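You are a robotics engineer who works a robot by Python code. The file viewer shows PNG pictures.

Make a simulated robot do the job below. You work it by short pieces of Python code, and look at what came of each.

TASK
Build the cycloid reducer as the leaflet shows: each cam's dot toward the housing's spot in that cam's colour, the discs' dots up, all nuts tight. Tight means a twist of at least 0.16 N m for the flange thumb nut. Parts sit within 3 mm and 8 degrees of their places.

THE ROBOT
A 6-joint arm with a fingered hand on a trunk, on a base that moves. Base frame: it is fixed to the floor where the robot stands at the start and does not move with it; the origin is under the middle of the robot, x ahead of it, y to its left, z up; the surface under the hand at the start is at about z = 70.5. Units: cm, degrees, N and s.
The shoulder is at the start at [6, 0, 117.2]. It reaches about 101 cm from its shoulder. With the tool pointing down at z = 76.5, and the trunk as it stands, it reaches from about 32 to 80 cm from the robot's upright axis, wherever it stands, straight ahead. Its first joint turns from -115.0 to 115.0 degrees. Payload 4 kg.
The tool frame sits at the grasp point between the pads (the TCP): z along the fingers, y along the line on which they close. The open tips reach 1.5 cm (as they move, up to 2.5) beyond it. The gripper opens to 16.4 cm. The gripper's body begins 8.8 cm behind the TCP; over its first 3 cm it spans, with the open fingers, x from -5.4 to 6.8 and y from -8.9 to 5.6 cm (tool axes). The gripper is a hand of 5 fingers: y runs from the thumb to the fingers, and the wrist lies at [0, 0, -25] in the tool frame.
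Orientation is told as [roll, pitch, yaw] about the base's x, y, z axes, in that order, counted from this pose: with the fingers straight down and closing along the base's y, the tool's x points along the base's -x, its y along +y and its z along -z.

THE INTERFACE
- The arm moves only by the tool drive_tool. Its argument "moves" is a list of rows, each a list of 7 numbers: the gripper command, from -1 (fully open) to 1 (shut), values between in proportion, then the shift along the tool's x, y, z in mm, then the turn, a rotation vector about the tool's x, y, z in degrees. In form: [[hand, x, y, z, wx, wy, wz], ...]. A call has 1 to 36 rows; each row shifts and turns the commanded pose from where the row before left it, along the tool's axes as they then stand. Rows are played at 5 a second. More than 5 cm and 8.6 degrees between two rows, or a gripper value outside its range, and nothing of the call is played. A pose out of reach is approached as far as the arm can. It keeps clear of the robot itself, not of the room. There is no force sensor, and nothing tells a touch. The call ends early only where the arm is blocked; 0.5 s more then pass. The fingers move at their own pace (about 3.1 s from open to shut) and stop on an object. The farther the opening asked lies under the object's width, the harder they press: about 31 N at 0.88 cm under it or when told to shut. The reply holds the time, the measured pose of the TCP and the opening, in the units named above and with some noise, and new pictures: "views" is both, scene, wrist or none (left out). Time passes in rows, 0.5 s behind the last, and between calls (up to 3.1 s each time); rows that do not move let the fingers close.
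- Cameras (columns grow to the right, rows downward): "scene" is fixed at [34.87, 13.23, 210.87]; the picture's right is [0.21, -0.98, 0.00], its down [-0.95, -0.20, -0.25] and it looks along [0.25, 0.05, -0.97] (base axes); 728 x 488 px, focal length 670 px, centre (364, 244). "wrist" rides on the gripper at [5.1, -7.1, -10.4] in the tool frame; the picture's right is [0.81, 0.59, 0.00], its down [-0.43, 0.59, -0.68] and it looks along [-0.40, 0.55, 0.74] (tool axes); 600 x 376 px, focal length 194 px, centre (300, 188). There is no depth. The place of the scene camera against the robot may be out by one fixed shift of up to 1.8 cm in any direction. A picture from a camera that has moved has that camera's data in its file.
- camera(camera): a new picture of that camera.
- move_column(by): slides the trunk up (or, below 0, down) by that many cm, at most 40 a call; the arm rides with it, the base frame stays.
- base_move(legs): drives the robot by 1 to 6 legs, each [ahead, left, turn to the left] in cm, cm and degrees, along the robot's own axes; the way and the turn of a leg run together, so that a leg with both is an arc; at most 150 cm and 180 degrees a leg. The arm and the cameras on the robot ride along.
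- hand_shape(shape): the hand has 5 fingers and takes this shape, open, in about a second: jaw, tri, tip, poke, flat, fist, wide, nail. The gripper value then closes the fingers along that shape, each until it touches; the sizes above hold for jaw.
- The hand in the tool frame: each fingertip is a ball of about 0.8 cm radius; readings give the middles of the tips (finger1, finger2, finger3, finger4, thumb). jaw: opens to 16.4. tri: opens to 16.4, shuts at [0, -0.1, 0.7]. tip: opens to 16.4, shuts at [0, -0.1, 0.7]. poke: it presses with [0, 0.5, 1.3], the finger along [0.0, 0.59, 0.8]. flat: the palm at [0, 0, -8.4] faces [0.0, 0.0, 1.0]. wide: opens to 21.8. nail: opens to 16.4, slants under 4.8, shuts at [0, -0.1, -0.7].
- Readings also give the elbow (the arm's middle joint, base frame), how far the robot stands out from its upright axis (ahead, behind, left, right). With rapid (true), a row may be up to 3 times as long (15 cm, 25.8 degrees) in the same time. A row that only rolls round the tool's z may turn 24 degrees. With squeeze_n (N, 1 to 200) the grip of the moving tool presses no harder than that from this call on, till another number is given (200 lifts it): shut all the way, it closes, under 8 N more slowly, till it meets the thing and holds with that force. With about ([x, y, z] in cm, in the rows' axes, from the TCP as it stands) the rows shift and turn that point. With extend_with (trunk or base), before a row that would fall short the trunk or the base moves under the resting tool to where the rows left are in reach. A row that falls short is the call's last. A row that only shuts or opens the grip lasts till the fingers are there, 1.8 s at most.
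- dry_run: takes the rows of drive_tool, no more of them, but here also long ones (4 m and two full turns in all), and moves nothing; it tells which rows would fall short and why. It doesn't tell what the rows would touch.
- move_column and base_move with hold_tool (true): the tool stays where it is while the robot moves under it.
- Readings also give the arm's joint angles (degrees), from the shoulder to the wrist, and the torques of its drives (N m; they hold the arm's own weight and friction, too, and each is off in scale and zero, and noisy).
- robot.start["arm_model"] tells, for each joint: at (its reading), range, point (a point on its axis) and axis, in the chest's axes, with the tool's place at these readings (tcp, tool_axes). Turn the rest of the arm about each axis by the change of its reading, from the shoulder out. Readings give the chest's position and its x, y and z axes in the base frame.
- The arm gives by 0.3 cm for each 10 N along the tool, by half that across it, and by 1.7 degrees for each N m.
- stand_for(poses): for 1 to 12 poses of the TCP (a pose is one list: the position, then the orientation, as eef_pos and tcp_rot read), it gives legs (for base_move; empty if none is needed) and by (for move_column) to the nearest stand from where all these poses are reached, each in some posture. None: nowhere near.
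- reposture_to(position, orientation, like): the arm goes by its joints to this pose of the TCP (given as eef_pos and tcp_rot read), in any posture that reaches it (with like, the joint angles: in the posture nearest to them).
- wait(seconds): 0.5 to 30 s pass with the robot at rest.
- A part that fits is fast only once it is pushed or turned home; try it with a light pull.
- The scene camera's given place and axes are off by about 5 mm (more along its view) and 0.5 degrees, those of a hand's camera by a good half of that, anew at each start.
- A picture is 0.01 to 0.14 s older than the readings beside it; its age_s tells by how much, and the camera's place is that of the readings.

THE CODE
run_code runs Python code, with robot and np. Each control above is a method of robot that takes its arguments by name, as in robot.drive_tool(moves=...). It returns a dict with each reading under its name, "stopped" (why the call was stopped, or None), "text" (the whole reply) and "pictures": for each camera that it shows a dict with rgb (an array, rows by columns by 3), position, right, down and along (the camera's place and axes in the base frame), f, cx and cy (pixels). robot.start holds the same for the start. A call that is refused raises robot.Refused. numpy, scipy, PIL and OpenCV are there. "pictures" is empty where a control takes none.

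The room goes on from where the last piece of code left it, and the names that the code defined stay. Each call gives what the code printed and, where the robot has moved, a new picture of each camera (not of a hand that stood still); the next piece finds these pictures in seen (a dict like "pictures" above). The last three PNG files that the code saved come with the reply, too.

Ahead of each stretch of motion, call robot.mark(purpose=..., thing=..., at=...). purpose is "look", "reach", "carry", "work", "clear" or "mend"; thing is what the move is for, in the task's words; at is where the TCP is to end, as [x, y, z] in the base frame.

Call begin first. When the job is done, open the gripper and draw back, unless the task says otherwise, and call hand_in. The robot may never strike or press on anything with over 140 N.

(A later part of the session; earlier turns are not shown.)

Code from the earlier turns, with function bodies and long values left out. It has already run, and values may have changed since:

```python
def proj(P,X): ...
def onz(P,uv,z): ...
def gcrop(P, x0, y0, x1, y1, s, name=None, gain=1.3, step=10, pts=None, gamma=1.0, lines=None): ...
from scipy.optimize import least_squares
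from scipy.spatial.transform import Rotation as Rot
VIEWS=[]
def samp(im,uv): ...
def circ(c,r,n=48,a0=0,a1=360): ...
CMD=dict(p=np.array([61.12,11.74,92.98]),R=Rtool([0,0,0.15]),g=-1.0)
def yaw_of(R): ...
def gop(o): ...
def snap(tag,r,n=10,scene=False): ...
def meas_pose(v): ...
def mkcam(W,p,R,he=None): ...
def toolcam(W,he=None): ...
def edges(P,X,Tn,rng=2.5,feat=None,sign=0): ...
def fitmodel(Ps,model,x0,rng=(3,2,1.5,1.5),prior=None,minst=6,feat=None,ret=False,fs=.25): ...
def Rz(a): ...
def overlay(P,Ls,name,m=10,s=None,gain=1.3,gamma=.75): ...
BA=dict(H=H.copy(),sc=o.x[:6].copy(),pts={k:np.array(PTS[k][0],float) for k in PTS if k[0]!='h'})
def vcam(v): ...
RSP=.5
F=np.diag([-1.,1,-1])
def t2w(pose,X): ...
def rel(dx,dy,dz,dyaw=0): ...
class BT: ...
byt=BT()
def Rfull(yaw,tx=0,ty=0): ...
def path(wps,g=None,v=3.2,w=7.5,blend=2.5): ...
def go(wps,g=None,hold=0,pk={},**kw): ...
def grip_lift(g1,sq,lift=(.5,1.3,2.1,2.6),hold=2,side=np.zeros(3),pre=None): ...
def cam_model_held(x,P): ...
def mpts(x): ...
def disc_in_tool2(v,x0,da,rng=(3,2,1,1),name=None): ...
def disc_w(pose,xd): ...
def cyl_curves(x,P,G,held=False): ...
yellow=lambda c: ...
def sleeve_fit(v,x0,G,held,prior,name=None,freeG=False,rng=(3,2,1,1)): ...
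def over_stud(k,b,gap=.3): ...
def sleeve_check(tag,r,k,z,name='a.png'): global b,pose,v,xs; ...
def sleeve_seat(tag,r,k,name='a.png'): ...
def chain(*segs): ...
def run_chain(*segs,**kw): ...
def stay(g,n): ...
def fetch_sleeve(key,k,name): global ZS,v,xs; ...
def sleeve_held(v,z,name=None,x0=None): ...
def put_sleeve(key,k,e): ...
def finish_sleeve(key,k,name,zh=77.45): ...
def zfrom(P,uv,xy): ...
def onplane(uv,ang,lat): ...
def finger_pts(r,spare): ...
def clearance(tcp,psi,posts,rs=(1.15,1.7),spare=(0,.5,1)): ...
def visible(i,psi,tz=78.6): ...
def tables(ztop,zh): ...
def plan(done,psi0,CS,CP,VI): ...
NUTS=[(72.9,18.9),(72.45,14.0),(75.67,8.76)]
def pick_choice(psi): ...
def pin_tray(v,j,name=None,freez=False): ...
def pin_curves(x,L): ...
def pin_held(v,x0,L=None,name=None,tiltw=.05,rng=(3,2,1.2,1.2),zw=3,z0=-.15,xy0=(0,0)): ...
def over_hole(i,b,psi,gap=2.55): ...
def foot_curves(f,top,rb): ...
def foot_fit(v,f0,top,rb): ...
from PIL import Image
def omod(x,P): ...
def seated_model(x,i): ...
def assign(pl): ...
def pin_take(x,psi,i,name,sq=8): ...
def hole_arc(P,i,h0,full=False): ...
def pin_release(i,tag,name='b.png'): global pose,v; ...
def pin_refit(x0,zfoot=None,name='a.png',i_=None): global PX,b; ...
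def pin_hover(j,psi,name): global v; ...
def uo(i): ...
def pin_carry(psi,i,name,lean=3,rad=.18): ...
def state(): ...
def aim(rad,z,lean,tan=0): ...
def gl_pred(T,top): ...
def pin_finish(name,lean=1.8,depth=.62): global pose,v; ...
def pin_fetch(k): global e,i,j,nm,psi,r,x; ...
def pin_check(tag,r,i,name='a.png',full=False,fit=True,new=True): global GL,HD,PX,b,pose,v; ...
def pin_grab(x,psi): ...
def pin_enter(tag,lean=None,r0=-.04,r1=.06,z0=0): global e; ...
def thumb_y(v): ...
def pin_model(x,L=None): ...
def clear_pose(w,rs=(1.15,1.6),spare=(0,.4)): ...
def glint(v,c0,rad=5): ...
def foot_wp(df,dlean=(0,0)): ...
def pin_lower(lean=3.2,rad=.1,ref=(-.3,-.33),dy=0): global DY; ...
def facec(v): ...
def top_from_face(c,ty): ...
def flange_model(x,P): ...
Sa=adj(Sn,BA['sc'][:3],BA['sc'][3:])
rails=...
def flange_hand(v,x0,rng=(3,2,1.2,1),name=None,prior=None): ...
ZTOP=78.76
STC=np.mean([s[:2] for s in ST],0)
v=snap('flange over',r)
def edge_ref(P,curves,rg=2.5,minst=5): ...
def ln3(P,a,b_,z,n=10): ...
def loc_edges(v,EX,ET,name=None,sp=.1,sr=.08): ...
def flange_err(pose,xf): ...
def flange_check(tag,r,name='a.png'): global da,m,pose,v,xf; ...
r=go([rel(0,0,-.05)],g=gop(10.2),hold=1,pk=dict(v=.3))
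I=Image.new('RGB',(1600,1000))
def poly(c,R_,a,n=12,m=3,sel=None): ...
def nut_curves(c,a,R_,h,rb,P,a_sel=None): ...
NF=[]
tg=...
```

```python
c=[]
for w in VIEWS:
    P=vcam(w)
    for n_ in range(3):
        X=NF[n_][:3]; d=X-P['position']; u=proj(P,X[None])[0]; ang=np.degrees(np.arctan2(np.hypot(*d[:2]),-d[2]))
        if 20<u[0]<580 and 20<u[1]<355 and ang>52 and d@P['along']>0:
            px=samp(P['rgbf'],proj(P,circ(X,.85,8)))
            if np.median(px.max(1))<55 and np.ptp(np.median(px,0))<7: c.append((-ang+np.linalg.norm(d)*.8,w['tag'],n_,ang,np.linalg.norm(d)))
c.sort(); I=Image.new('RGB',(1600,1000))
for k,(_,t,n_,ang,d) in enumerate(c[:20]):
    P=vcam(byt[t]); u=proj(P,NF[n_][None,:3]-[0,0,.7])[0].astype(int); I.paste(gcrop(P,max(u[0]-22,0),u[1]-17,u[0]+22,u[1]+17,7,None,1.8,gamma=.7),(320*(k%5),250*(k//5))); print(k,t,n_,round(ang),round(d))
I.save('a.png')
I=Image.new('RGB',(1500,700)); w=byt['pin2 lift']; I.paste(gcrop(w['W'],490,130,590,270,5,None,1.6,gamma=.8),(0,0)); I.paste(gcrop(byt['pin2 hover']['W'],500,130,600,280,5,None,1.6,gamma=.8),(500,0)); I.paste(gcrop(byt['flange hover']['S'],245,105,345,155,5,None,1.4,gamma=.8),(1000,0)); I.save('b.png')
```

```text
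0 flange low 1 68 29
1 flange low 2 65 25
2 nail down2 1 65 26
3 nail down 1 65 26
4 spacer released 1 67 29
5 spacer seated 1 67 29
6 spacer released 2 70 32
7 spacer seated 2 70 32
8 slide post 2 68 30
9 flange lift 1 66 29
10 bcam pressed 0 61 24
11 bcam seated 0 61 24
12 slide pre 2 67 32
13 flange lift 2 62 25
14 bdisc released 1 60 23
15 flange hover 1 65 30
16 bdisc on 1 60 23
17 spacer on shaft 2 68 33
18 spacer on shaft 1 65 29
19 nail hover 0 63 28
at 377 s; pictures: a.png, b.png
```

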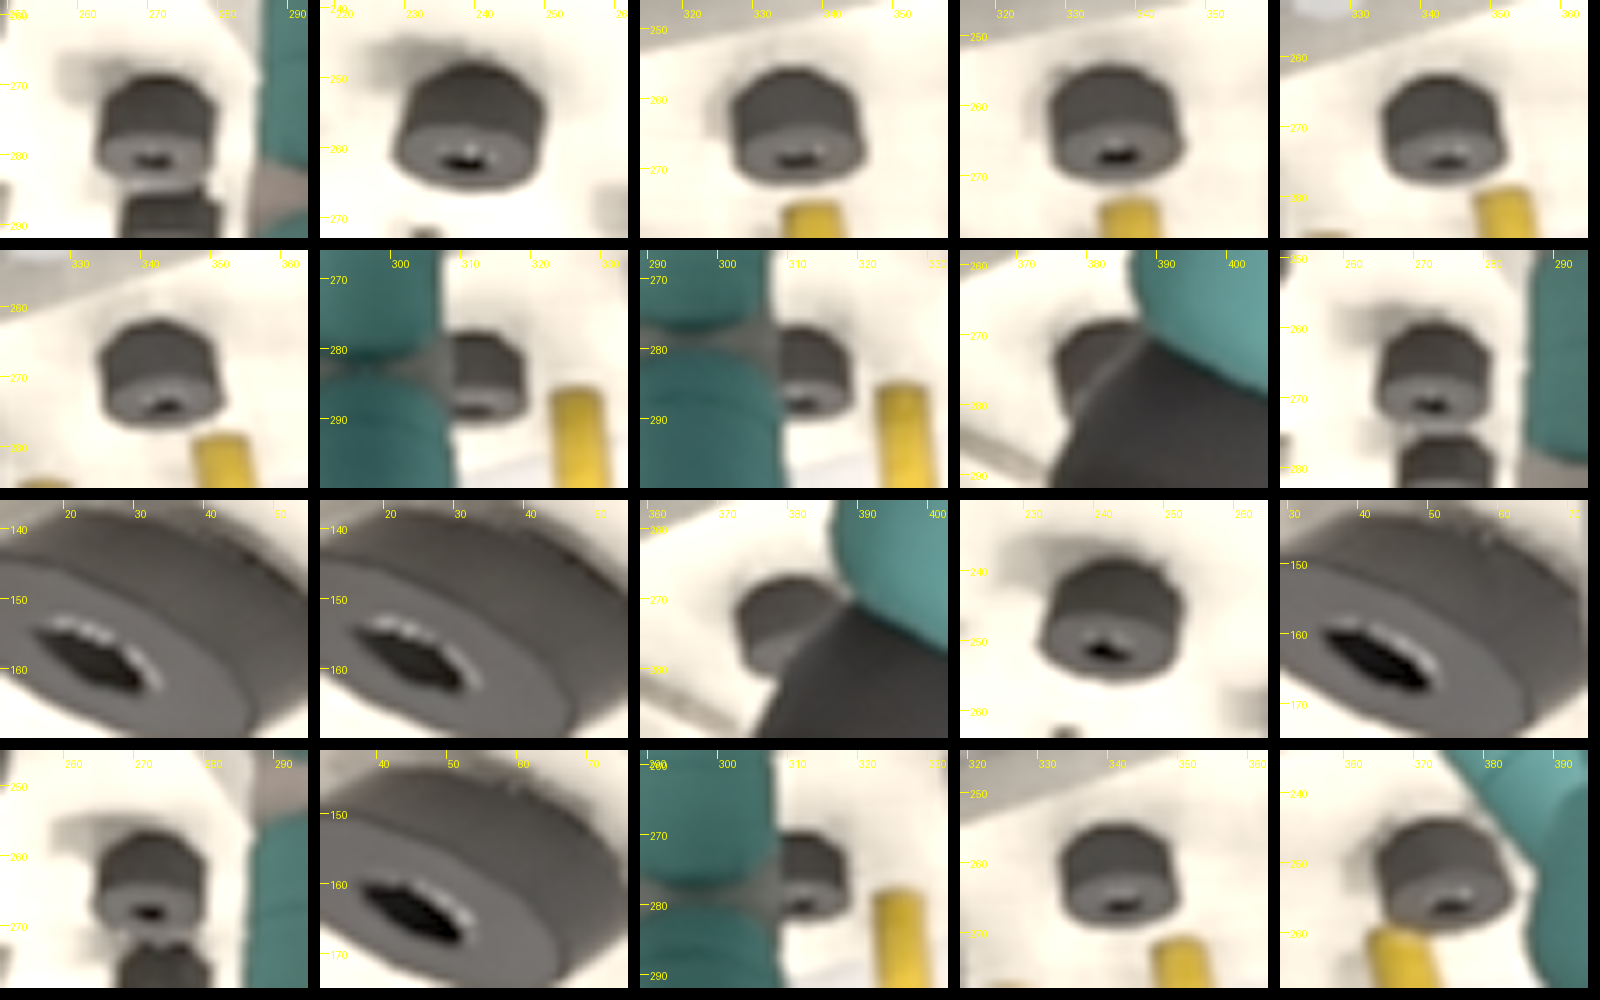

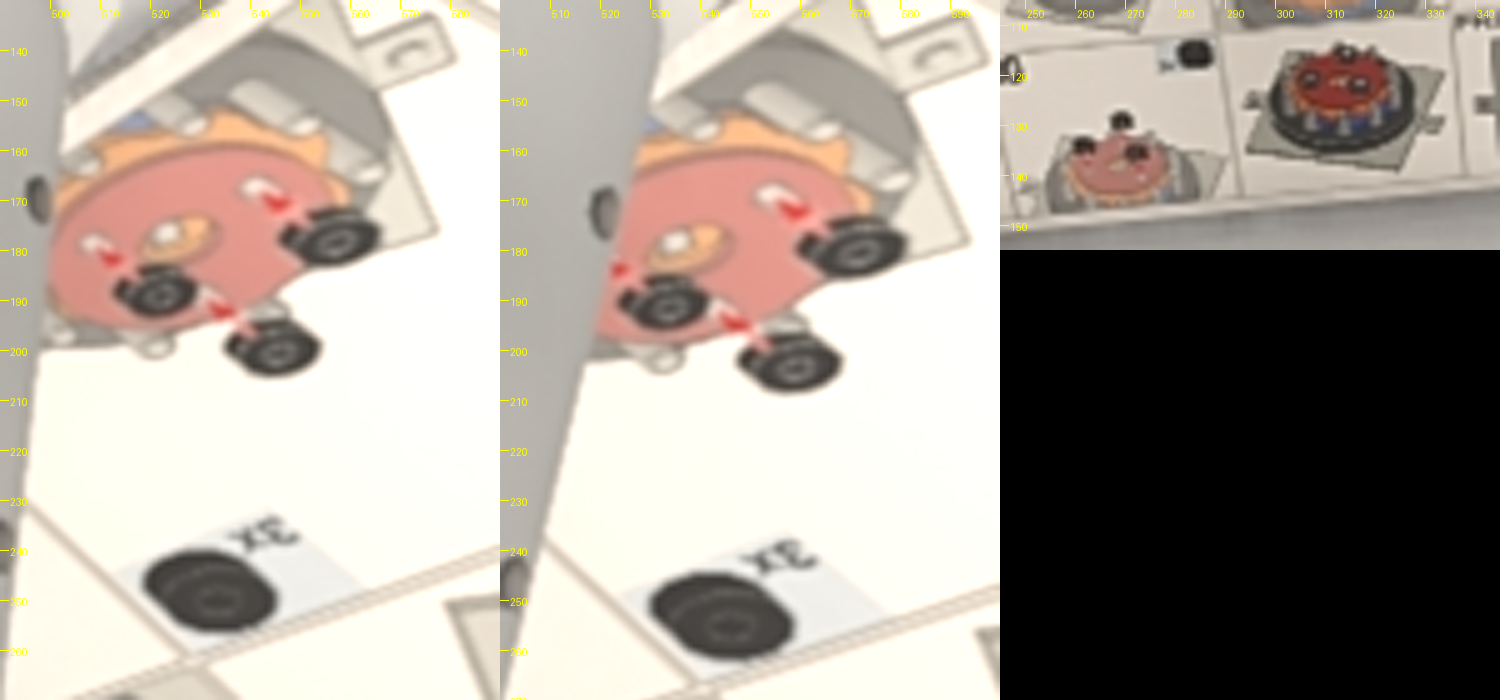

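```python
print([(j_.get('range')) for j_ in robot.start['arm_model']['joints']] if 'joints' in robot.start['arm_model'] else robot.start['arm_model'])
PEG=[onz(Sa,np.array(u),73.05)[:2] for u in ((374,220.6),(395,218.7),(415.6,217.2))]; print(np.round(PEG,1))
NP=[x[:3].copy() for x in NF]; NP[0][:]=[72.845,18.972,73.63]; NP[1][:]=[72.6,14.005,73.63]; NP[2][:]=[75.76,8.756,73.63]
railp=[(*(a+(b_-a)*t),73.05,.3) for a,b_ in rails[:2] for t in np.linspace(0,1,9)]
def nut_clear(n_,others,ps):
    posts=[(*NP[k][:2],73.63,1.22) for k in others]+[(*p_,73.2,.35) for p_ in PEG]+railp
    return clearance(np.r_[NP[n_][:2],73.93],ps,posts,rs=(1.9,2.55),spare=(0,.5,1))
for n_,oth in ((0,[1,2]),(1,[2]),(2,[]),(1,[0,2]),(2,[0,1])):
    print(n_,oth,[(ps,round(float(nut_clear(n_,oth,ps)),1)) for ps in range(-240,91,10) if nut_clear(n_,oth,ps)>.35])
```

```text
{'at': [-10.62, 14.5, 0.0, 115.92, 0.0, 49.58, -79.37], 'range': [[-112.0, 112.0], [-18.0, 155.0], [0.0, 0.0], [2.0, 147.0], [-164.0, 164.0], [-81.0, 81.0], [-172.0, 172.0]], 'point': [[5.88, -0.12, -9.96], [5.86, -0.13, 0.04], [8.46, 0.34, 10.29], [18.21, 2.15, 33.23], [30.38, 4.44, 27.83], [50.97, 8.32, 10.03], [50.98, 8.32, 3.03]], 'axis': [[0.0012, 0.0011, -1.0], [-0.1843, 0.9829, 0.0009], [0.0, 0.0, 0.0], [-0.1843, 0.9829, 0.0009], [0.749, 0.1411, -0.6474], [-0.1844, 0.9829, 0.0008], [0.0011, 0.0011, -1.0]], 'slides': [False, False, False, False, False, False, False], 'tcp': [51.0, 8.34, -14.97], 'tool_axes': [[-1.0, 0.0, -0.0011], [0.0, 1.0, 0.0011], [0.0011, 0.0011, -1.0]]}
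[[76.7 18.9]
 [78.  14.5]
 [79.2 10.2]]
0 [1, 2] [(-190, 0.6), (-180, 0.8), (-100, 0.6), (-90, 0.9), (-80, 0.4), (30, 0.8), (40, 1.3), (50, 1.1), (60, 0.6)]
1 [2] [(-240, 1.0), (-230, 0.4), (-220, 0.7), (-210, 1.3), (-200, 1.0), (-190, 0.8), (-180, 0.8), (-170, 1.0), (-160, 1.3), (-150, 1.6), (-140, 1.4), (-130, 1.1), (-120, 0.8), (-110, 0.8), (-100, 0.9), (-90, 1.3), (-80, 1.7), (-70, 1.6), (-30, 0.6), (-20, 0.7), (-10, 0.4), (0, 1.1), (10, 1.2), (20, 0.9), (30, 0.8), (40, 0.9), (50, 1.1), (60, 1.5), (70, 1.6), (80, 0.7)]
2 [] [(-220, 0.5), (-210, 0.8), (-200, 0.8), (-190, 0.9), (-180, 1.0), (-170, 1.2), (-160, 1.2), (-150, 1.0), (-140, 0.8), (-130, 0.5), (-80, 0.4), (-60, 0.4), (0, 0.7), (10, 0.8), (20, 0.8), (30, 0.9), (40, 1.1), (50, 1.3), (60, 1.6), (70, 0.6), (80, 0.4)]
1 [0, 2] [(-240, 1.0), (-230, 0.4), (-220, 0.7), (-210, 0.5), (-150, 0.8), (-140, 1.3), (-130, 1.1), (-120, 0.8), (-110, 0.8), (-100, 0.9), (-90, 1.3), (-80, 1.2), (-70, 0.7), (-10, 0.4), (0, 0.8), (60, 0.5), (70, 0.9), (80, 0.7)]
2 [0, 1] [(-220, 0.5), (-210, 0.8), (-200, 0.8), (-190, 0.9), (-180, 1.0), (-170, 1.2), (-160, 0.9), (-150, 0.8), (-140, 0.8), (-130, 0.5), (-60, 0.4), (0, 0.7), (10, 0.8), (20, 0.8), (30, 0.9), (40, 1.1), (50, 1.1), (60, 0.8), (70, 0.6), (80, 0.4)]
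at 377 s; pictures: none, as the robot has not moved
```

```python
def nut_hand(v,x0,name=None,rng=(3,2,1.2,1),prior=None,tilt=False,quiet=False):
    """x: top centre (3), angle[, tilt x, y] in the hand frame"""
    T=toolcam(v['W']); near=[k for k in range(12) if np.cos(np.radians(x0[3]+30*(k+.5)-234.5))>.5]; o=np.zeros(3)
    def m(x,P):
        R=Rot.from_rotvec(np.radians([x[4],x[5],0])).as_matrix() if tilt else np.eye(3)
        B_=poly(o-[0,0,.99],1.22,x[3],m=4); return [l@R.T+x[:3] for l in poly(o,1.22,x[3],m=4)+[B_[k] for k in near]+[circ(o,.39,16)]]
    x=fitmodel(T,m,x0,rng=rng,minst=2.5,prior=prior,ret=quiet)
    if name: overlay(T,m(x,T),name,m=14,gain=2.2,gamma=.7)
    return x
def nut_hover(n_,psi,name,g0):
    global v,r,xn
    robot.mark(purpose='reach',thing=name,at=[NP[n_][0],NP[n_][1],73.9]); c=NP[n_]-[-.3,-.3,0]
    r=go([rel(0,0,81.2-CMD['p'][2]),(c[0],c[1],80.5,psi,0,0),(c[0],c[1],75.7,psi,0,0)],g=lambda p,s: gop(g0+(3.6-g0)*np.clip((s-.2)/.45,0,1)),hold=2,pk=dict(v=2.2,w=12,blend=1.5))
    v=snap(name+' hover',r); p,R=meas_pose(v); x0=(R@F).T@(NP[n_]-p); print(x0)
    xn=nut_hand(v,np.r_[x0,(NF[n_][3]-psi)%30],'a.png',prior=lambda x:[(x[2]-x0[2])*8])
nut_hover(0,45,'thumb nut 1',10.2)
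```

```text
t 380.9 cmd [73.14 19.27 75.7 ] [ 0.  0. 45.] err [-0.58 -0.29  0.11] rot [-0.2, 0.3, 44.9] open 3.51 tq [1.54, -26.15, 0.47, -7.11, 0.01, -0.17, 0.17] chz 108.17
[ 0.18 -0.12 -2.17]
fit [0.118, 0.093, -2.194, 30.219] n 66 med 0.16 inl 0.83
at 381 s; pictures: scene, wrist, a.png
```

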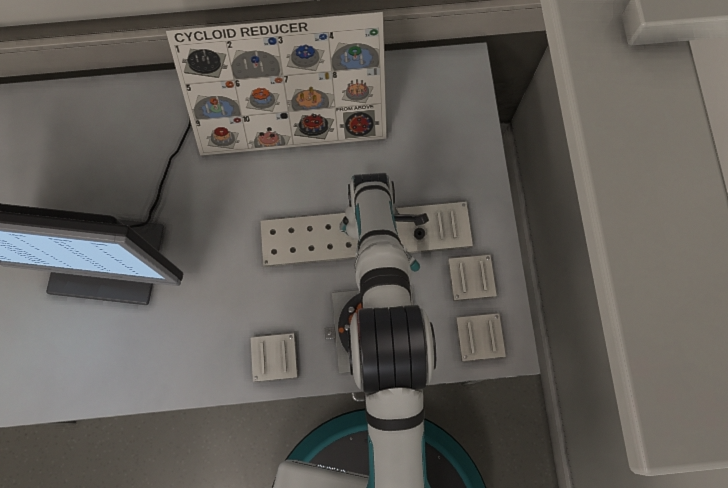

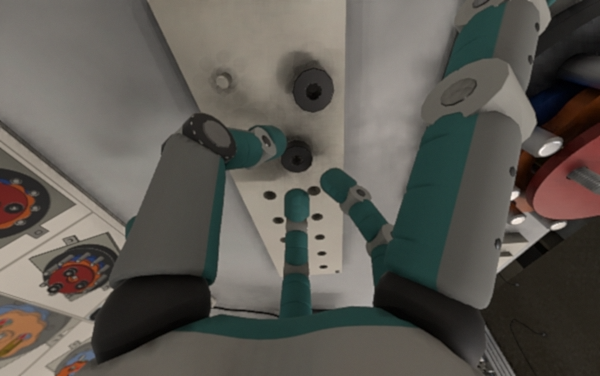

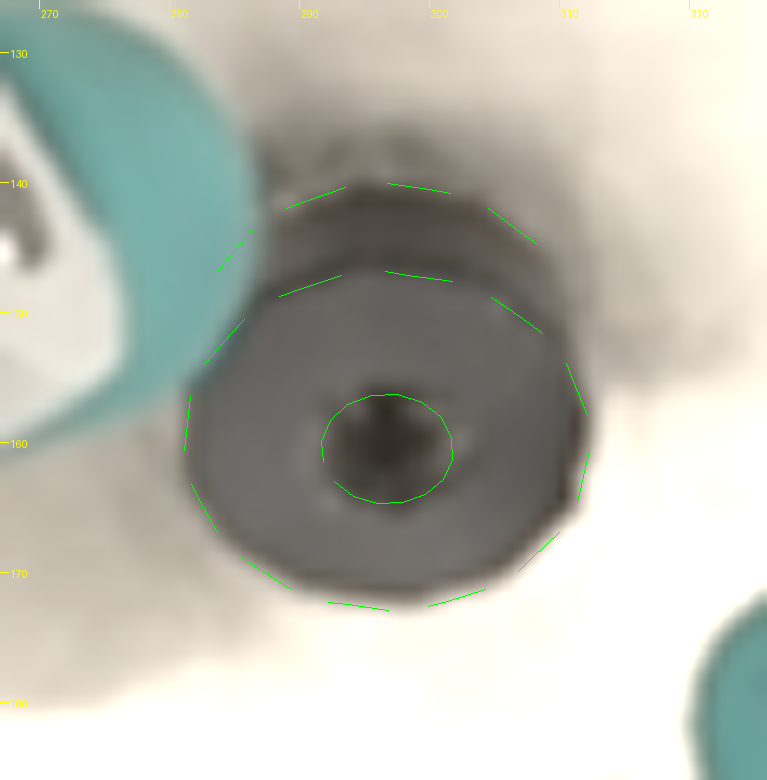

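```python
def nut_grab(xn,psi,ztop=-.27):
    global v,r
    d=Rz(psi)@xn[:3]
    r=run_chain(lambda:path([rel(d[0],d[1],-.5),rel(d[0],d[1],xn[2]-ztop)],v=.8,blend=.3),lambda:stay(CMD['g'],1),lambda:stay(1.0,1),lambda:path([rel(0,0,2.2)],v=1.0),squeeze_n=12)
    v=snap('nut lift',r); print(r['fingertips'])
    return nut_hand(v,np.r_[0,0,ztop,xn[3],0,0],'a.png',tilt=True,prior=lambda x:np.r_[(x[2]-ztop)*5,x[4:6]*.15])
xn=nut_grab(xn,45)
gcrop(v['W'],255,130,335,210,10,'b.png',2.2,gamma=.7)
```

```text
t 384.6 cmd [73.16 19.42 75.98] [ 0.  0. 45.] err [-0.35 -0.31 -0.01] rot [-0.2, 0.3, 44.9] open 1.85 tq [1.27, -25.94, -0.27, -7.44, 0.02, -0.05, 0.08] chz 108.17
[[8.93, -2.87, 0.51], [0.95, 1.39, 0.71], [-1.15, 1.31, 0.57], [-9.0, -2.92, 0.44], [-0.07, -1.8, 0.7]]
fit [-0.035, -0.077, -0.072, 27.118, 1.619, 0.239] n 64 med 0.18 inl 0.81
at 385 s; pictures: scene, wrist, a.png, b.png
```

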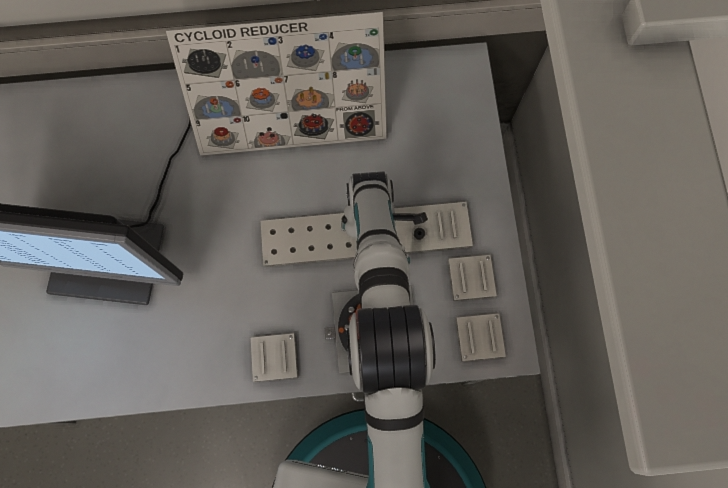

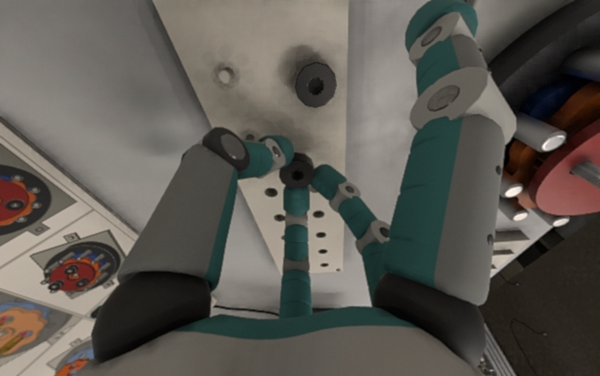

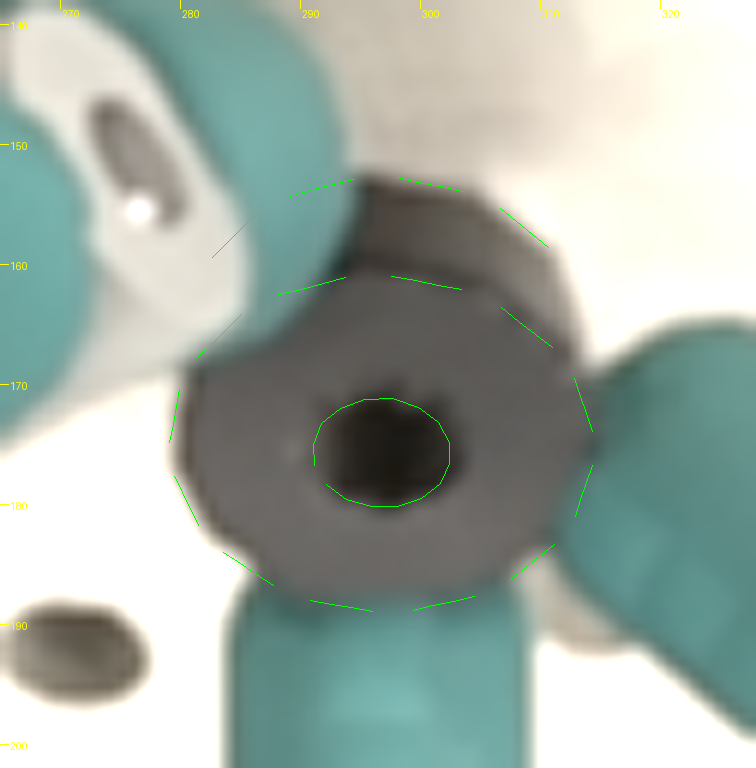

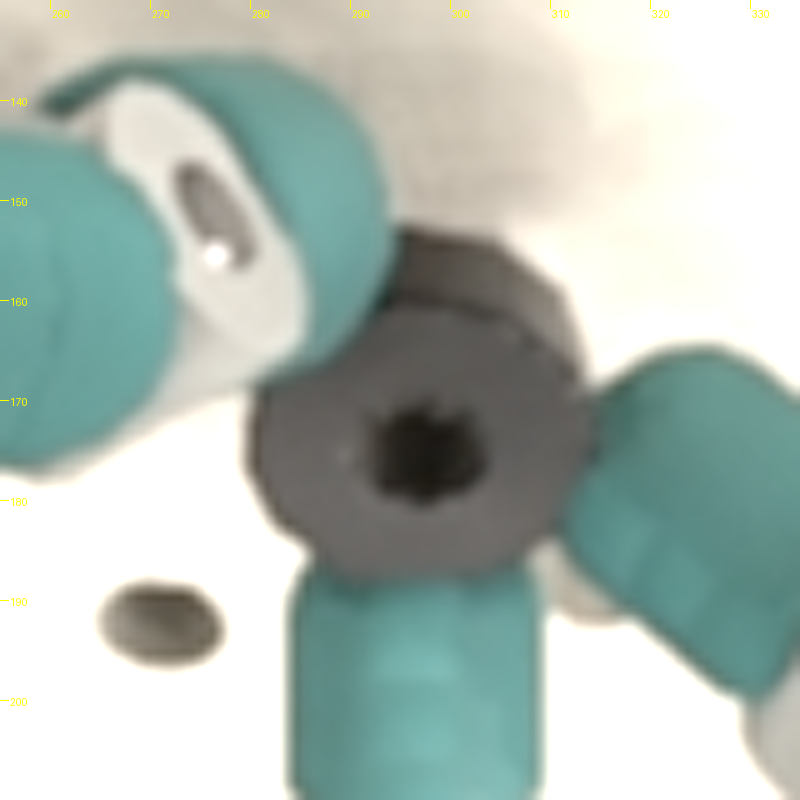

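```python
ZF=77.29; FC=np.r_[STC+[0,.01],ZF]; SP=[np.r_[STC+3.09*Rz(17.2+120*k)[:2,0],ZTOP] for k in range(3)]; NUTON=[]
def loc_flange(v,name=None,sp=.09,sr=.08,k=None,quiet=False):
    p0,R0=meas_pose(v); cam=lambda x: mkcam(v['W'],p0+x[:3],Rot.from_rotvec(np.radians(x[3:6])).as_matrix()@R0); x=np.zeros(6)
    d=cam(x)['position']-FC; az=np.degrees(np.arctan2(d[1],d[0])); ins=np.hypot(*d[:2])<4.8
    L=[circ(FC,4.6,70,0,359) if ins else circ(FC,4.6,60,az+50,az+310),circ(FC,1.26,30)]+[circ(BA['pts'][n],RSP,16) for n in ('ospot','bspot')]
    X=np.concatenate(L); Tn=np.concatenate([np.gradient(l,axis=0) for l in L]); nf=len(L[0])+len(L[1])
    for rg in (3,2,1.3,1.2):
        P=cam(x); u,nn,s=edges(P,X,Tn,rg); ok=(s>4)&(u[:,0]>4)&(u[:,1]>4)&(u[:,0]<595)&(u[:,1]<371)
        a,b_=samp(P['rgbf'],u+nn*2.2),samp(P['rgbf'],u-nn*2.2); red=lambda c:(c[:,0]>1.25*c[:,1])&(c[:,1]<1.25*c[:,2]+4); teal=lambda c:(c[:,1]>1.15*c[:,0])&(c[:,1]>.9*c[:,2])
        col=lambda c:np.ptp(c,axis=1)>.3*c.max(1)
        ok[:nf]&=(red(a)|red(b_))[:nf]; ok[nf:]&=(col(a)|col(b_))[nf:]; ok&=~(teal(a)|teal(b_))
        def ff(x):
            e=(((proj(cam(x),X)-u)*nn).sum(1)/.35)[ok]; return np.r_[np.sign(e)*np.sqrt(np.log1p(e*e)),x[:3]/sp,x[3:6]/sr]
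        x=least_squares(ff,x).x
    e=((proj(cam(x),X)-u)*nn).sum(1)[ok]; v['pose']=(p0+x[:3],Rot.from_rotvec(np.radians(x[3:6])).as_matrix()@R0)
    if not quiet: print('loc',v['tag'],'d',x[:3],'n',ok.sum(),'med',np.median(abs(e)).round(2),'pos',v['pose'][0],'rot',yaw_of(v['pose'][1]),'off',v['pose'][0]-v['cp'])
    if name:
        P=cam(x); uv=proj(P,circ(FC,6)); x0,y0=np.maximum(uv.min(0),0).astype(int); x1,y1=np.minimum(uv.max(0),[600,376]).astype(int)
        gcrop(P,x0,y0,x1,y1,5,name,1.6,gamma=.7,pts=proj(P,X[ok]),lines=[proj(P,circ(s_,.39,20,0,359)) for s_ in SP])
    return v['pose']
xn=np.array([.025,0,-.19,27,0,0]); k=1; Y0=88
t=SP[k]+[0,0,1.38+.45]-Rz(Y0)@xn[:3]-[-.27,-.3,.12]
robot.mark(purpose='carry',thing='thumb nut 1',at=[SP[k][0],SP[k][1],80.3])
r=go([rel(0,0,81.6-CMD['p'][2],5),(t[0],t[1],81.6,Y0),(*t,Y0)],hold=1,pk=dict(v=2.4,blend=2.0))
v=snap('nut1 over',r); pose=loc_flange(v,'b.png'); print(r['joint angles'])
xq=nut_hand(v,xn,'a.png',tilt=True,prior=lambda x:np.r_[(x[2]+.19)*40,x[4:6]*.3]); print('nut bottom - stud top',t2w(pose,xq[:3]-[0,0,1.38])-SP[k])
```

```text
t 387.8 cmd [52.21 16.3  80.66] [ 0.  0. 88.] err [-0.42 -0.33  0.17] rot [0.3, 0.4, 87.8] open 1.85 tq [1.68, -15.97, -0.05, -5.5, 0.04, -0.04, 0.09] chz 108.14
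loc nut1 over d [ 0.01  0.03 -0.03] n 61 med 0.19 pos [51.84 15.93 80.79] rot [ 0.27  0.39 87.76] off [-0.37 -0.37  0.13]
[-19.6, 20.5, 0.0, 131.8, -0.4, 28.0, -157.6]
fit [0.004, -0.046, -0.189, 28.338, -0.051, -1.512] n 70 med 0.15 inl 0.9
nut bottom - stud top [-0.07 -0.1   0.46]
at 388 s; pictures: scene, wrist, b.png, a.png
```

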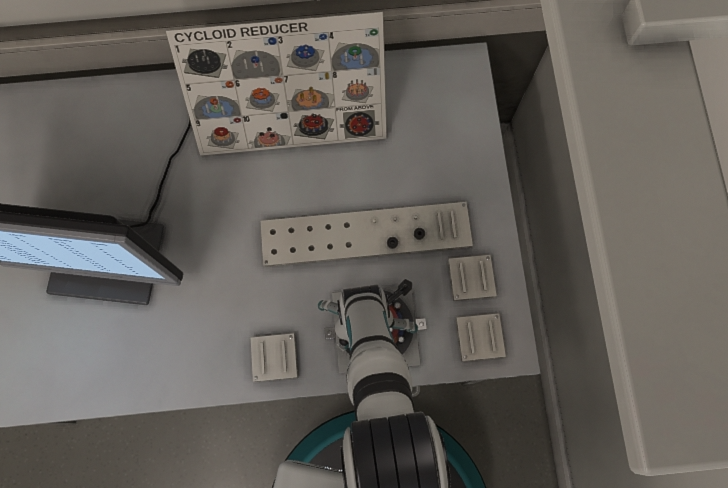

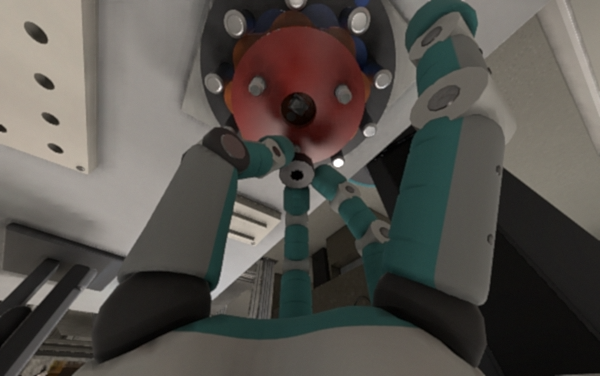

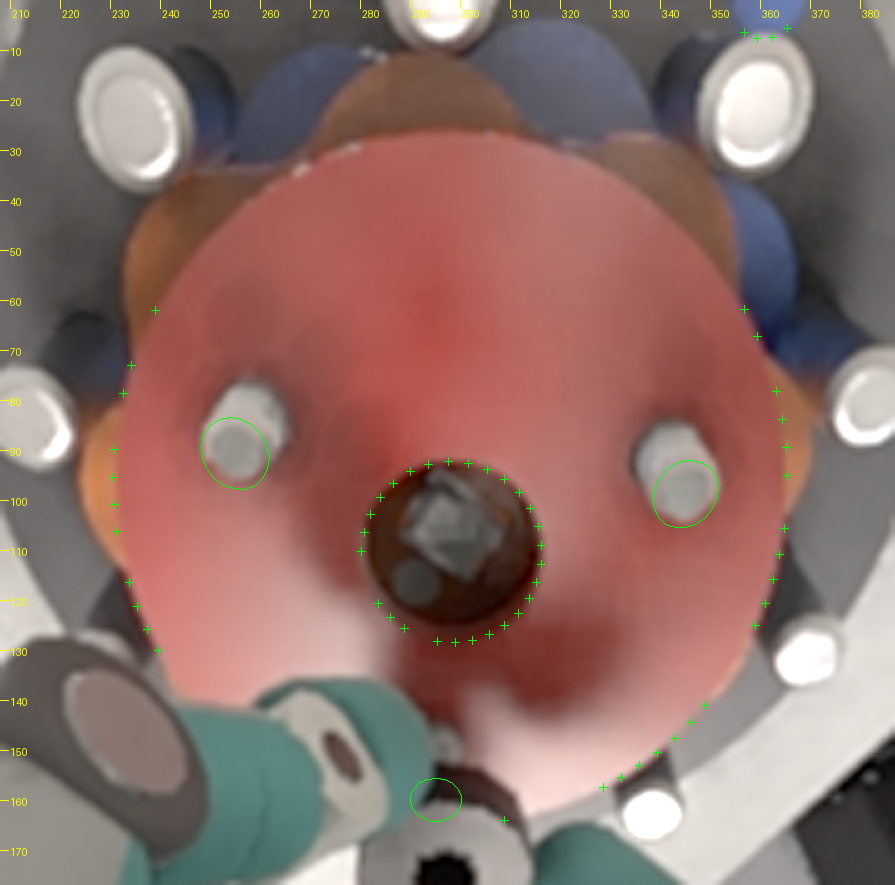

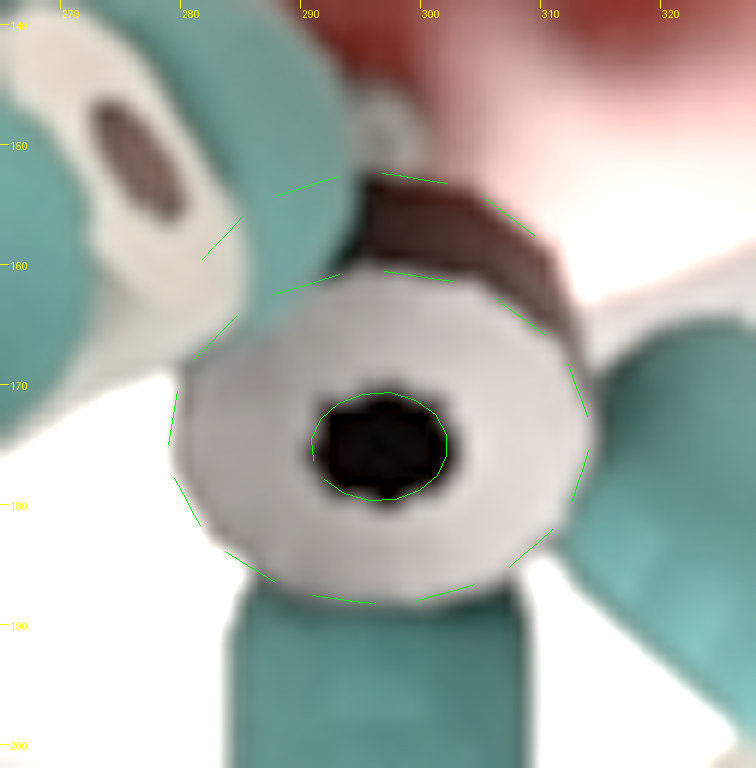

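```python
def nut_check(tag,r,zp=None,w=40,name='a.png',loc=None):
    global v,pose,xq,en
    v=snap(tag,r); pose=loc_flange(v,loc); zp=xq[2] if zp is None else zp
    xq=nut_hand(v,xq,name,tilt=True,prior=lambda x:np.r_[(x[2]-zp)*w,x[4:6]*.3]); en=t2w(pose,xq[:3]-[0,0,1.38])-SP[k]; print('nut bottom - stud top',en); return en
r=go([rel(.06,.09,-.32)],hold=1,pk=dict(v=.12)); en=nut_check('nut1 at',r)
```

```text
t 389.1 cmd [52.27 16.39 80.34] [ 0.  0. 88.] err [-0.28 -0.3   0.13] rot [0.3, 0.4, 87.8] open 1.85 tq [1.25, -16.72, 0.39, -5.25, -0.04, -0.17, 0.15] chz 108.14
loc nut1 at d [-0.04  0.07  0.04] n 62 med 0.2 pos [51.95 16.09 80.46] rot [ 0.32  0.39 87.74] off [-0.32 -0.29  0.12]
fit [0.001, -0.044, -0.188, 28.344, 0.062, -1.663] n 72 med 0.16 inl 0.85
nut bottom - stud top [0.04 0.06 0.13]
at 389 s; pictures: scene, wrist, a.png
```

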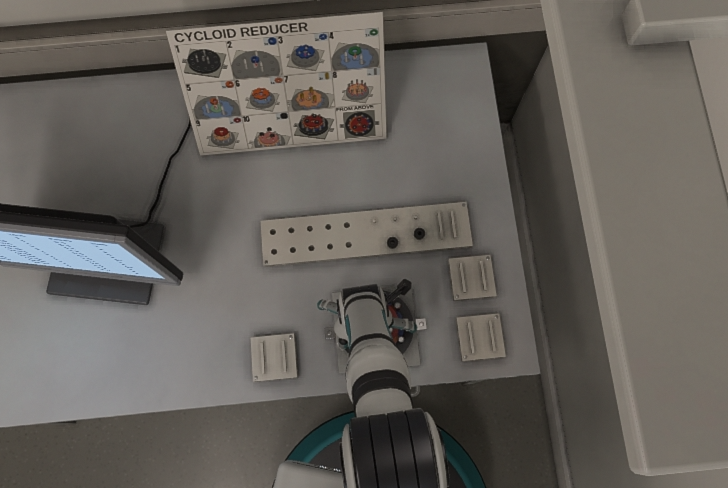

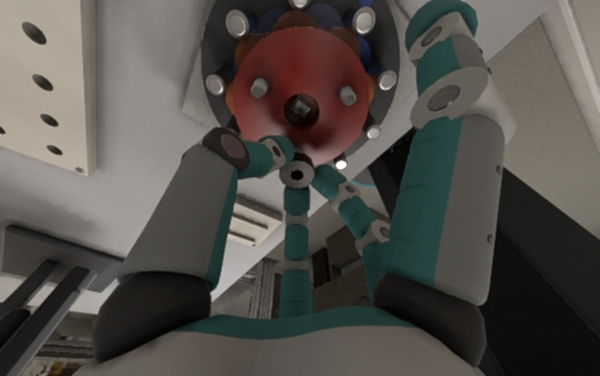

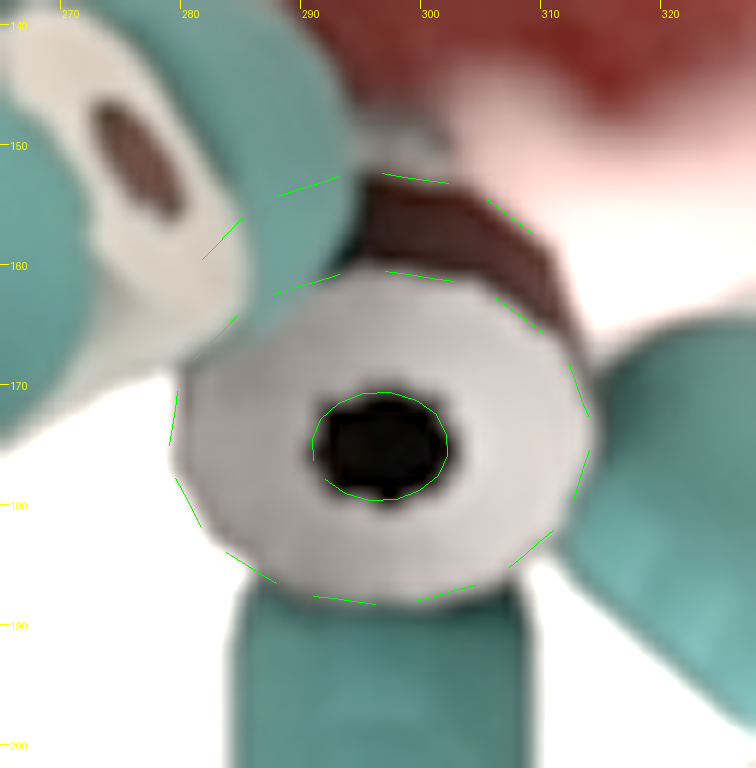

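```python
r=go([rel(-.03,-.04,-.1),rel(-.05,-.08,-.38)],hold=1,pk=dict(v=.07,blend=.03)); en=nut_check('nut1 touch',r)
```

```text
t 391.0 cmd [52.22 16.31 79.96] [ 0.  0. 88.] err [-0.23 -0.32  0.05] rot [0.3, 0.4, 87.8] open 1.85 tq [1.12, -16.54, 0.2, -5.18, 0.0, -0.13, 0.15] chz 108.14
loc nut1 touch d [-0.07  0.09 -0.04] n 62 med 0.19 pos [51.96 16.02 80.  ] rot [ 0.28  0.4  87.72] off [-0.26 -0.29  0.04]
fit [0.002, -0.045, -0.188, 28.387, 0.073, -1.652] n 70 med 0.19 inl 0.89
nut bottom - stud top [ 0.05 -0.02 -0.33]
at 391 s; pictures: scene, wrist, a.png
```

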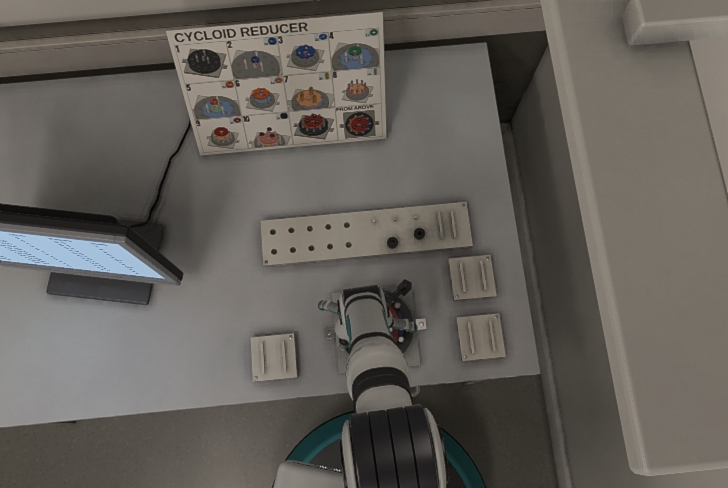

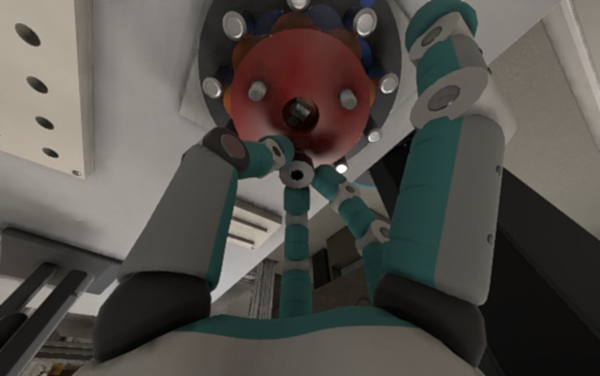

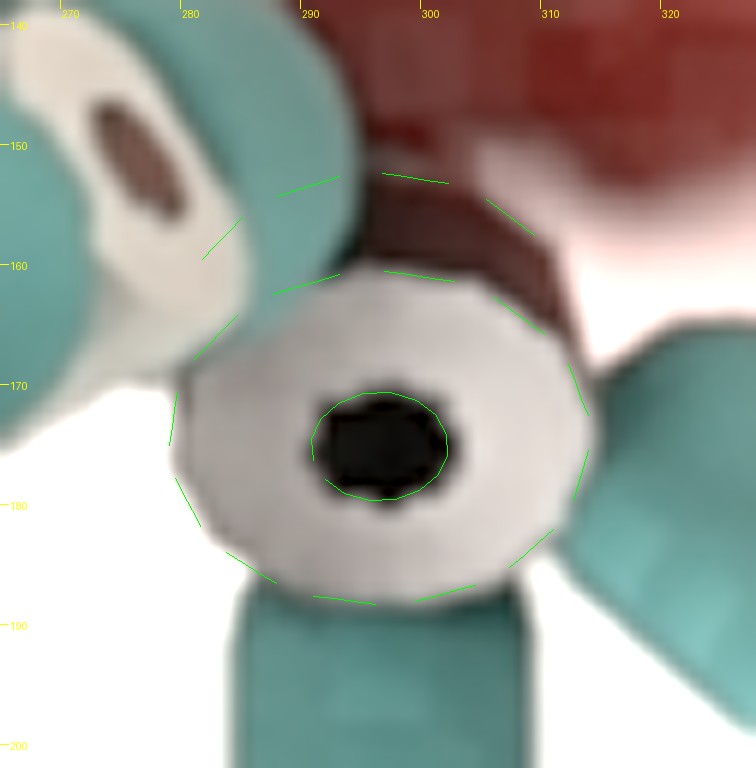

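```python
r=go([rel(-.02,0,-.32)],hold=1,pk=dict(v=.08)); en=nut_check('nut1 touch2',r)
```

```text
t 392.7 cmd [52.2  16.31 79.64] [ 0.  0. 88.] err [-0.25 -0.3   0.05] rot [0.3, 0.4, 87.8] open 1.86 tq [1.49, -15.9, 0.02, -5.1, 0.04, -0.3, 0.05] chz 108.14
loc nut1 touch2 d [-0.06 -0.04  0.  ] n 58 med 0.25 pos [51.95 15.97 79.73] rot [ 0.29  0.34 87.77] off [-0.25 -0.34  0.09]
fit [0.024, -0.031, -0.189, 25.917, 0.407, -2.898] n 68 med 0.15 inl 0.85
nut bottom - stud top [ 0.03 -0.04 -0.6 ]
at 393 s; pictures: scene, wrist, a.png
```

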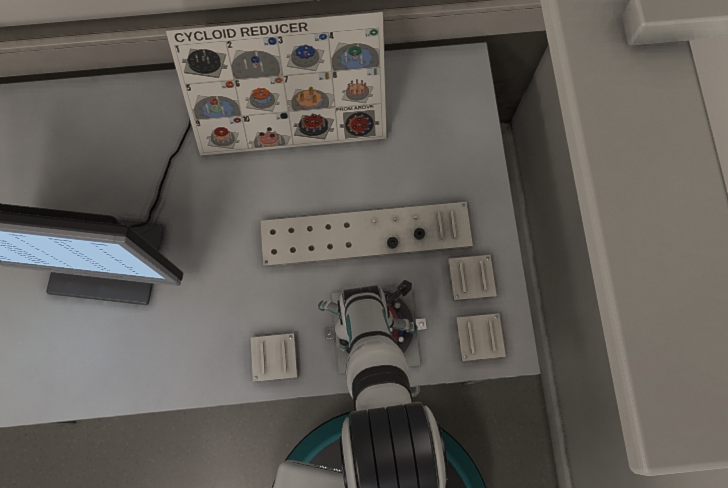

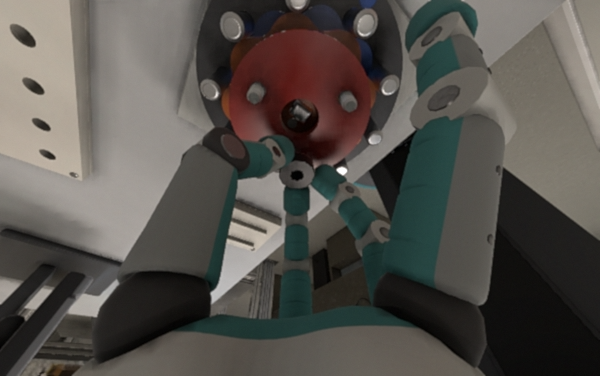

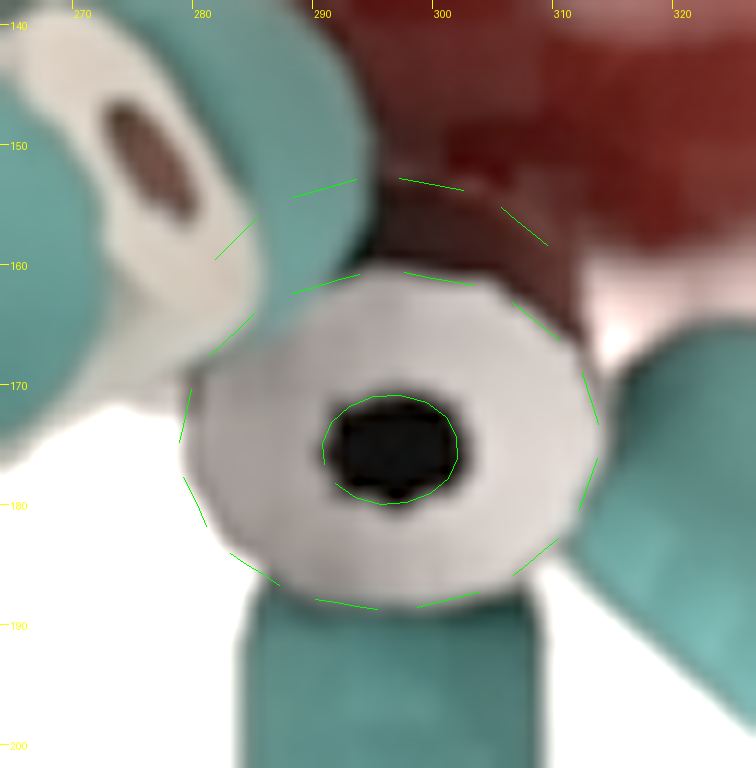

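```python
robot.mark(purpose='work',thing='thumb nut 1',at=[SP[k][0],SP[k][1],78.9])
def turn_rows(dyaw,dz,g=None,wmax=23.5,dxy=(0,0),ramp=2):
    n=int(np.ceil(abs(dyaw)/wmax+ramp*.5*2-1e-6)) if ramp else int(np.ceil(abs(dyaw)/wmax))
    w=np.ones(n)
    for q in range(min(ramp,n//2)): w[q]=w[-1-q]=(q+1)/(ramp+1)
    s=np.cumsum(w)/w.sum(); p0,y0=CMD['p'].copy(),CMD['yaw']; g=CMD['g'] if g is None else g
    return [(p0+np.r_[dxy,dz]*t,Rfull(y0+dyaw*t,*CMD['t']),g) for t in s],np.r_[y0+dyaw,CMD['t']]
try:
    r=run_chain(lambda:turn_rows(-108,-.16,wmax=14))
except robot.Refused as ex: print('refused',ex)
else:
    en=nut_check('nut1 t1',r,w=6,loc='b.png'); print(r['joint angles'])
```

```text
t 395.2 cmd [52.2  16.31 79.48] [  0.   0. -20.] err [-0.37 -0.3   0.02] rot [-0.4, 0.2, -19.8] open 1.88 tq [1.65, -16.32, 0.08, -5.3, 0.1, 0.04, 0.04] chz 108.14
loc nut1 t1 d [0.08 0.1  0.09] n 52 med 0.18 pos [51.95 16.05 79.65] rot [ -0.36   0.26 -19.89] off [-0.25 -0.25  0.17]
fit [-0.001, 0.012, -0.201, 24.312, -0.816, -4.623] n 59 med 0.21 inl 0.85
nut bottom - stud top [ 0.01  0.04 -0.69]
[-19.7, 22.5, 0.0, 131.5, -0.2, 26.3, -50.1]
at 395 s; pictures: scene, wrist, b.png, a.png
```

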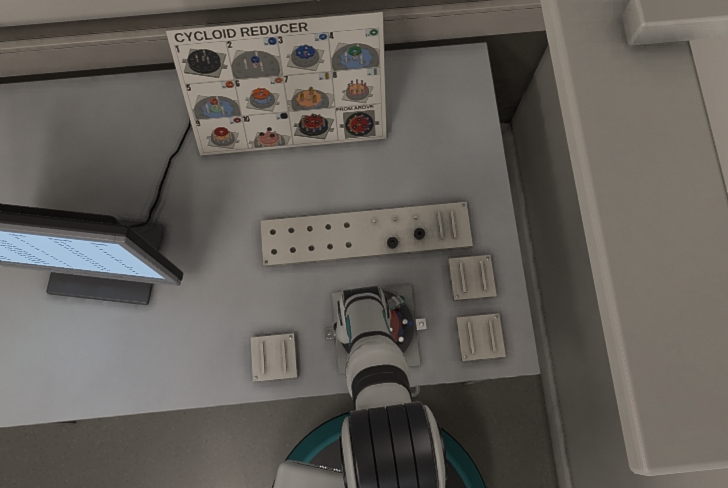

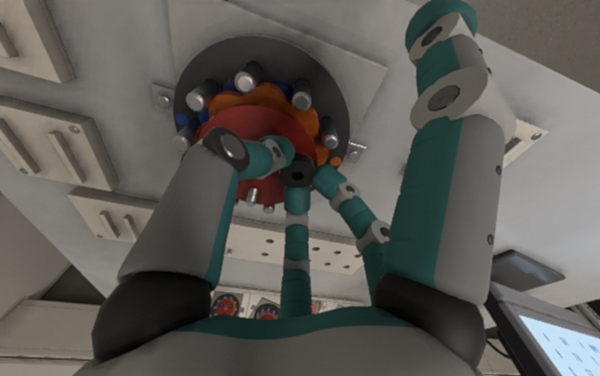

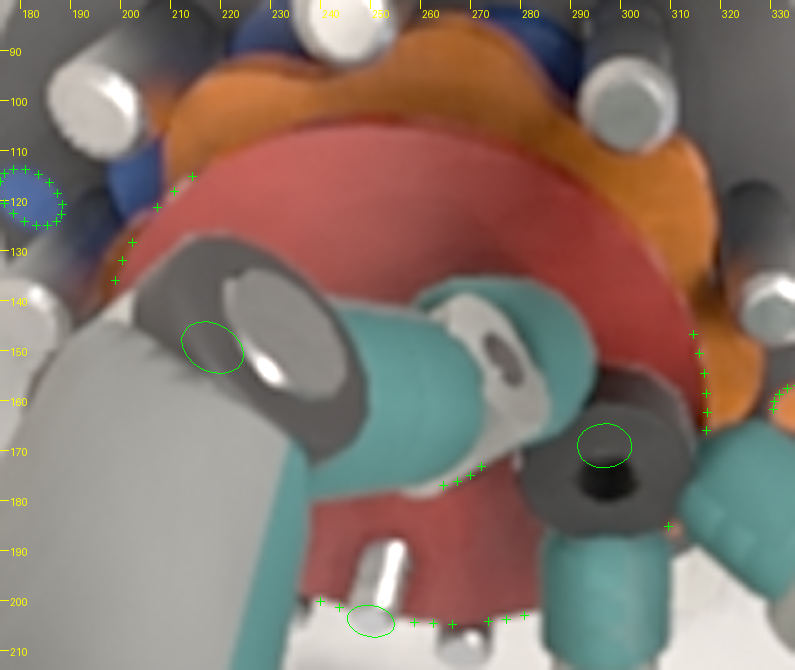

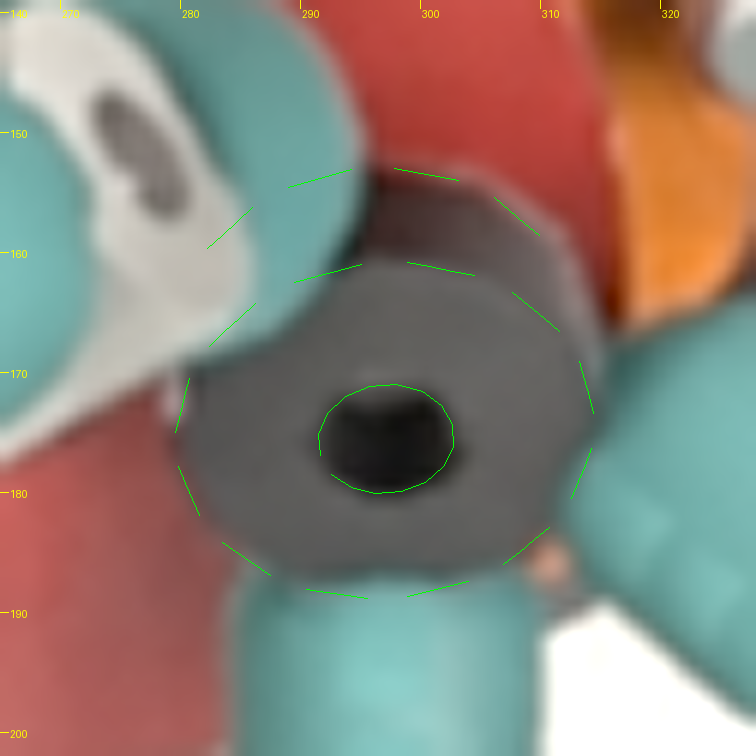

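```python
r=run_chain(lambda:turn_rows(-216,-.22,wmax=20))
en=nut_check('nut1 t2',r,w=6,loc='b.png'); print(r['joint angles'],r['fingertips'])
```

```text
t 398.4 cmd [52.2  16.31 79.26] [  0.   0. 124.] err [-0.27 -0.22  0.03] rot [0.2, 0.1, 124.1] open 1.93 tq [1.72, -16.76, -0.11, -5.42, -0.17, 0.02, 0.15] chz 108.15
loc nut1 t2 d [-0.06 -0.05 -0.01] n 67 med 0.16 pos [51.9  15.95 79.3 ] rot [  0.13   0.11 123.98] off [-0.3  -0.36  0.04]
fit [0.092, -0.006, -0.236, 24.738, 2.226, 0.074] n 61 med 0.26 inl 0.82
nut bottom - stud top [-0.09  0.   -1.08]
[-19.6, 22.8, 0.0, 131.7, -0.2, 25.6, 165.9] [[8.93, -2.87, 0.51], [0.99, 1.36, 0.71], [-0.96, 1.41, 0.66], [-8.93, -2.9, 0.6], [-0.02, -1.85, 0.79]]
at 398 s; pictures: scene, wrist, b.png, a.png
```

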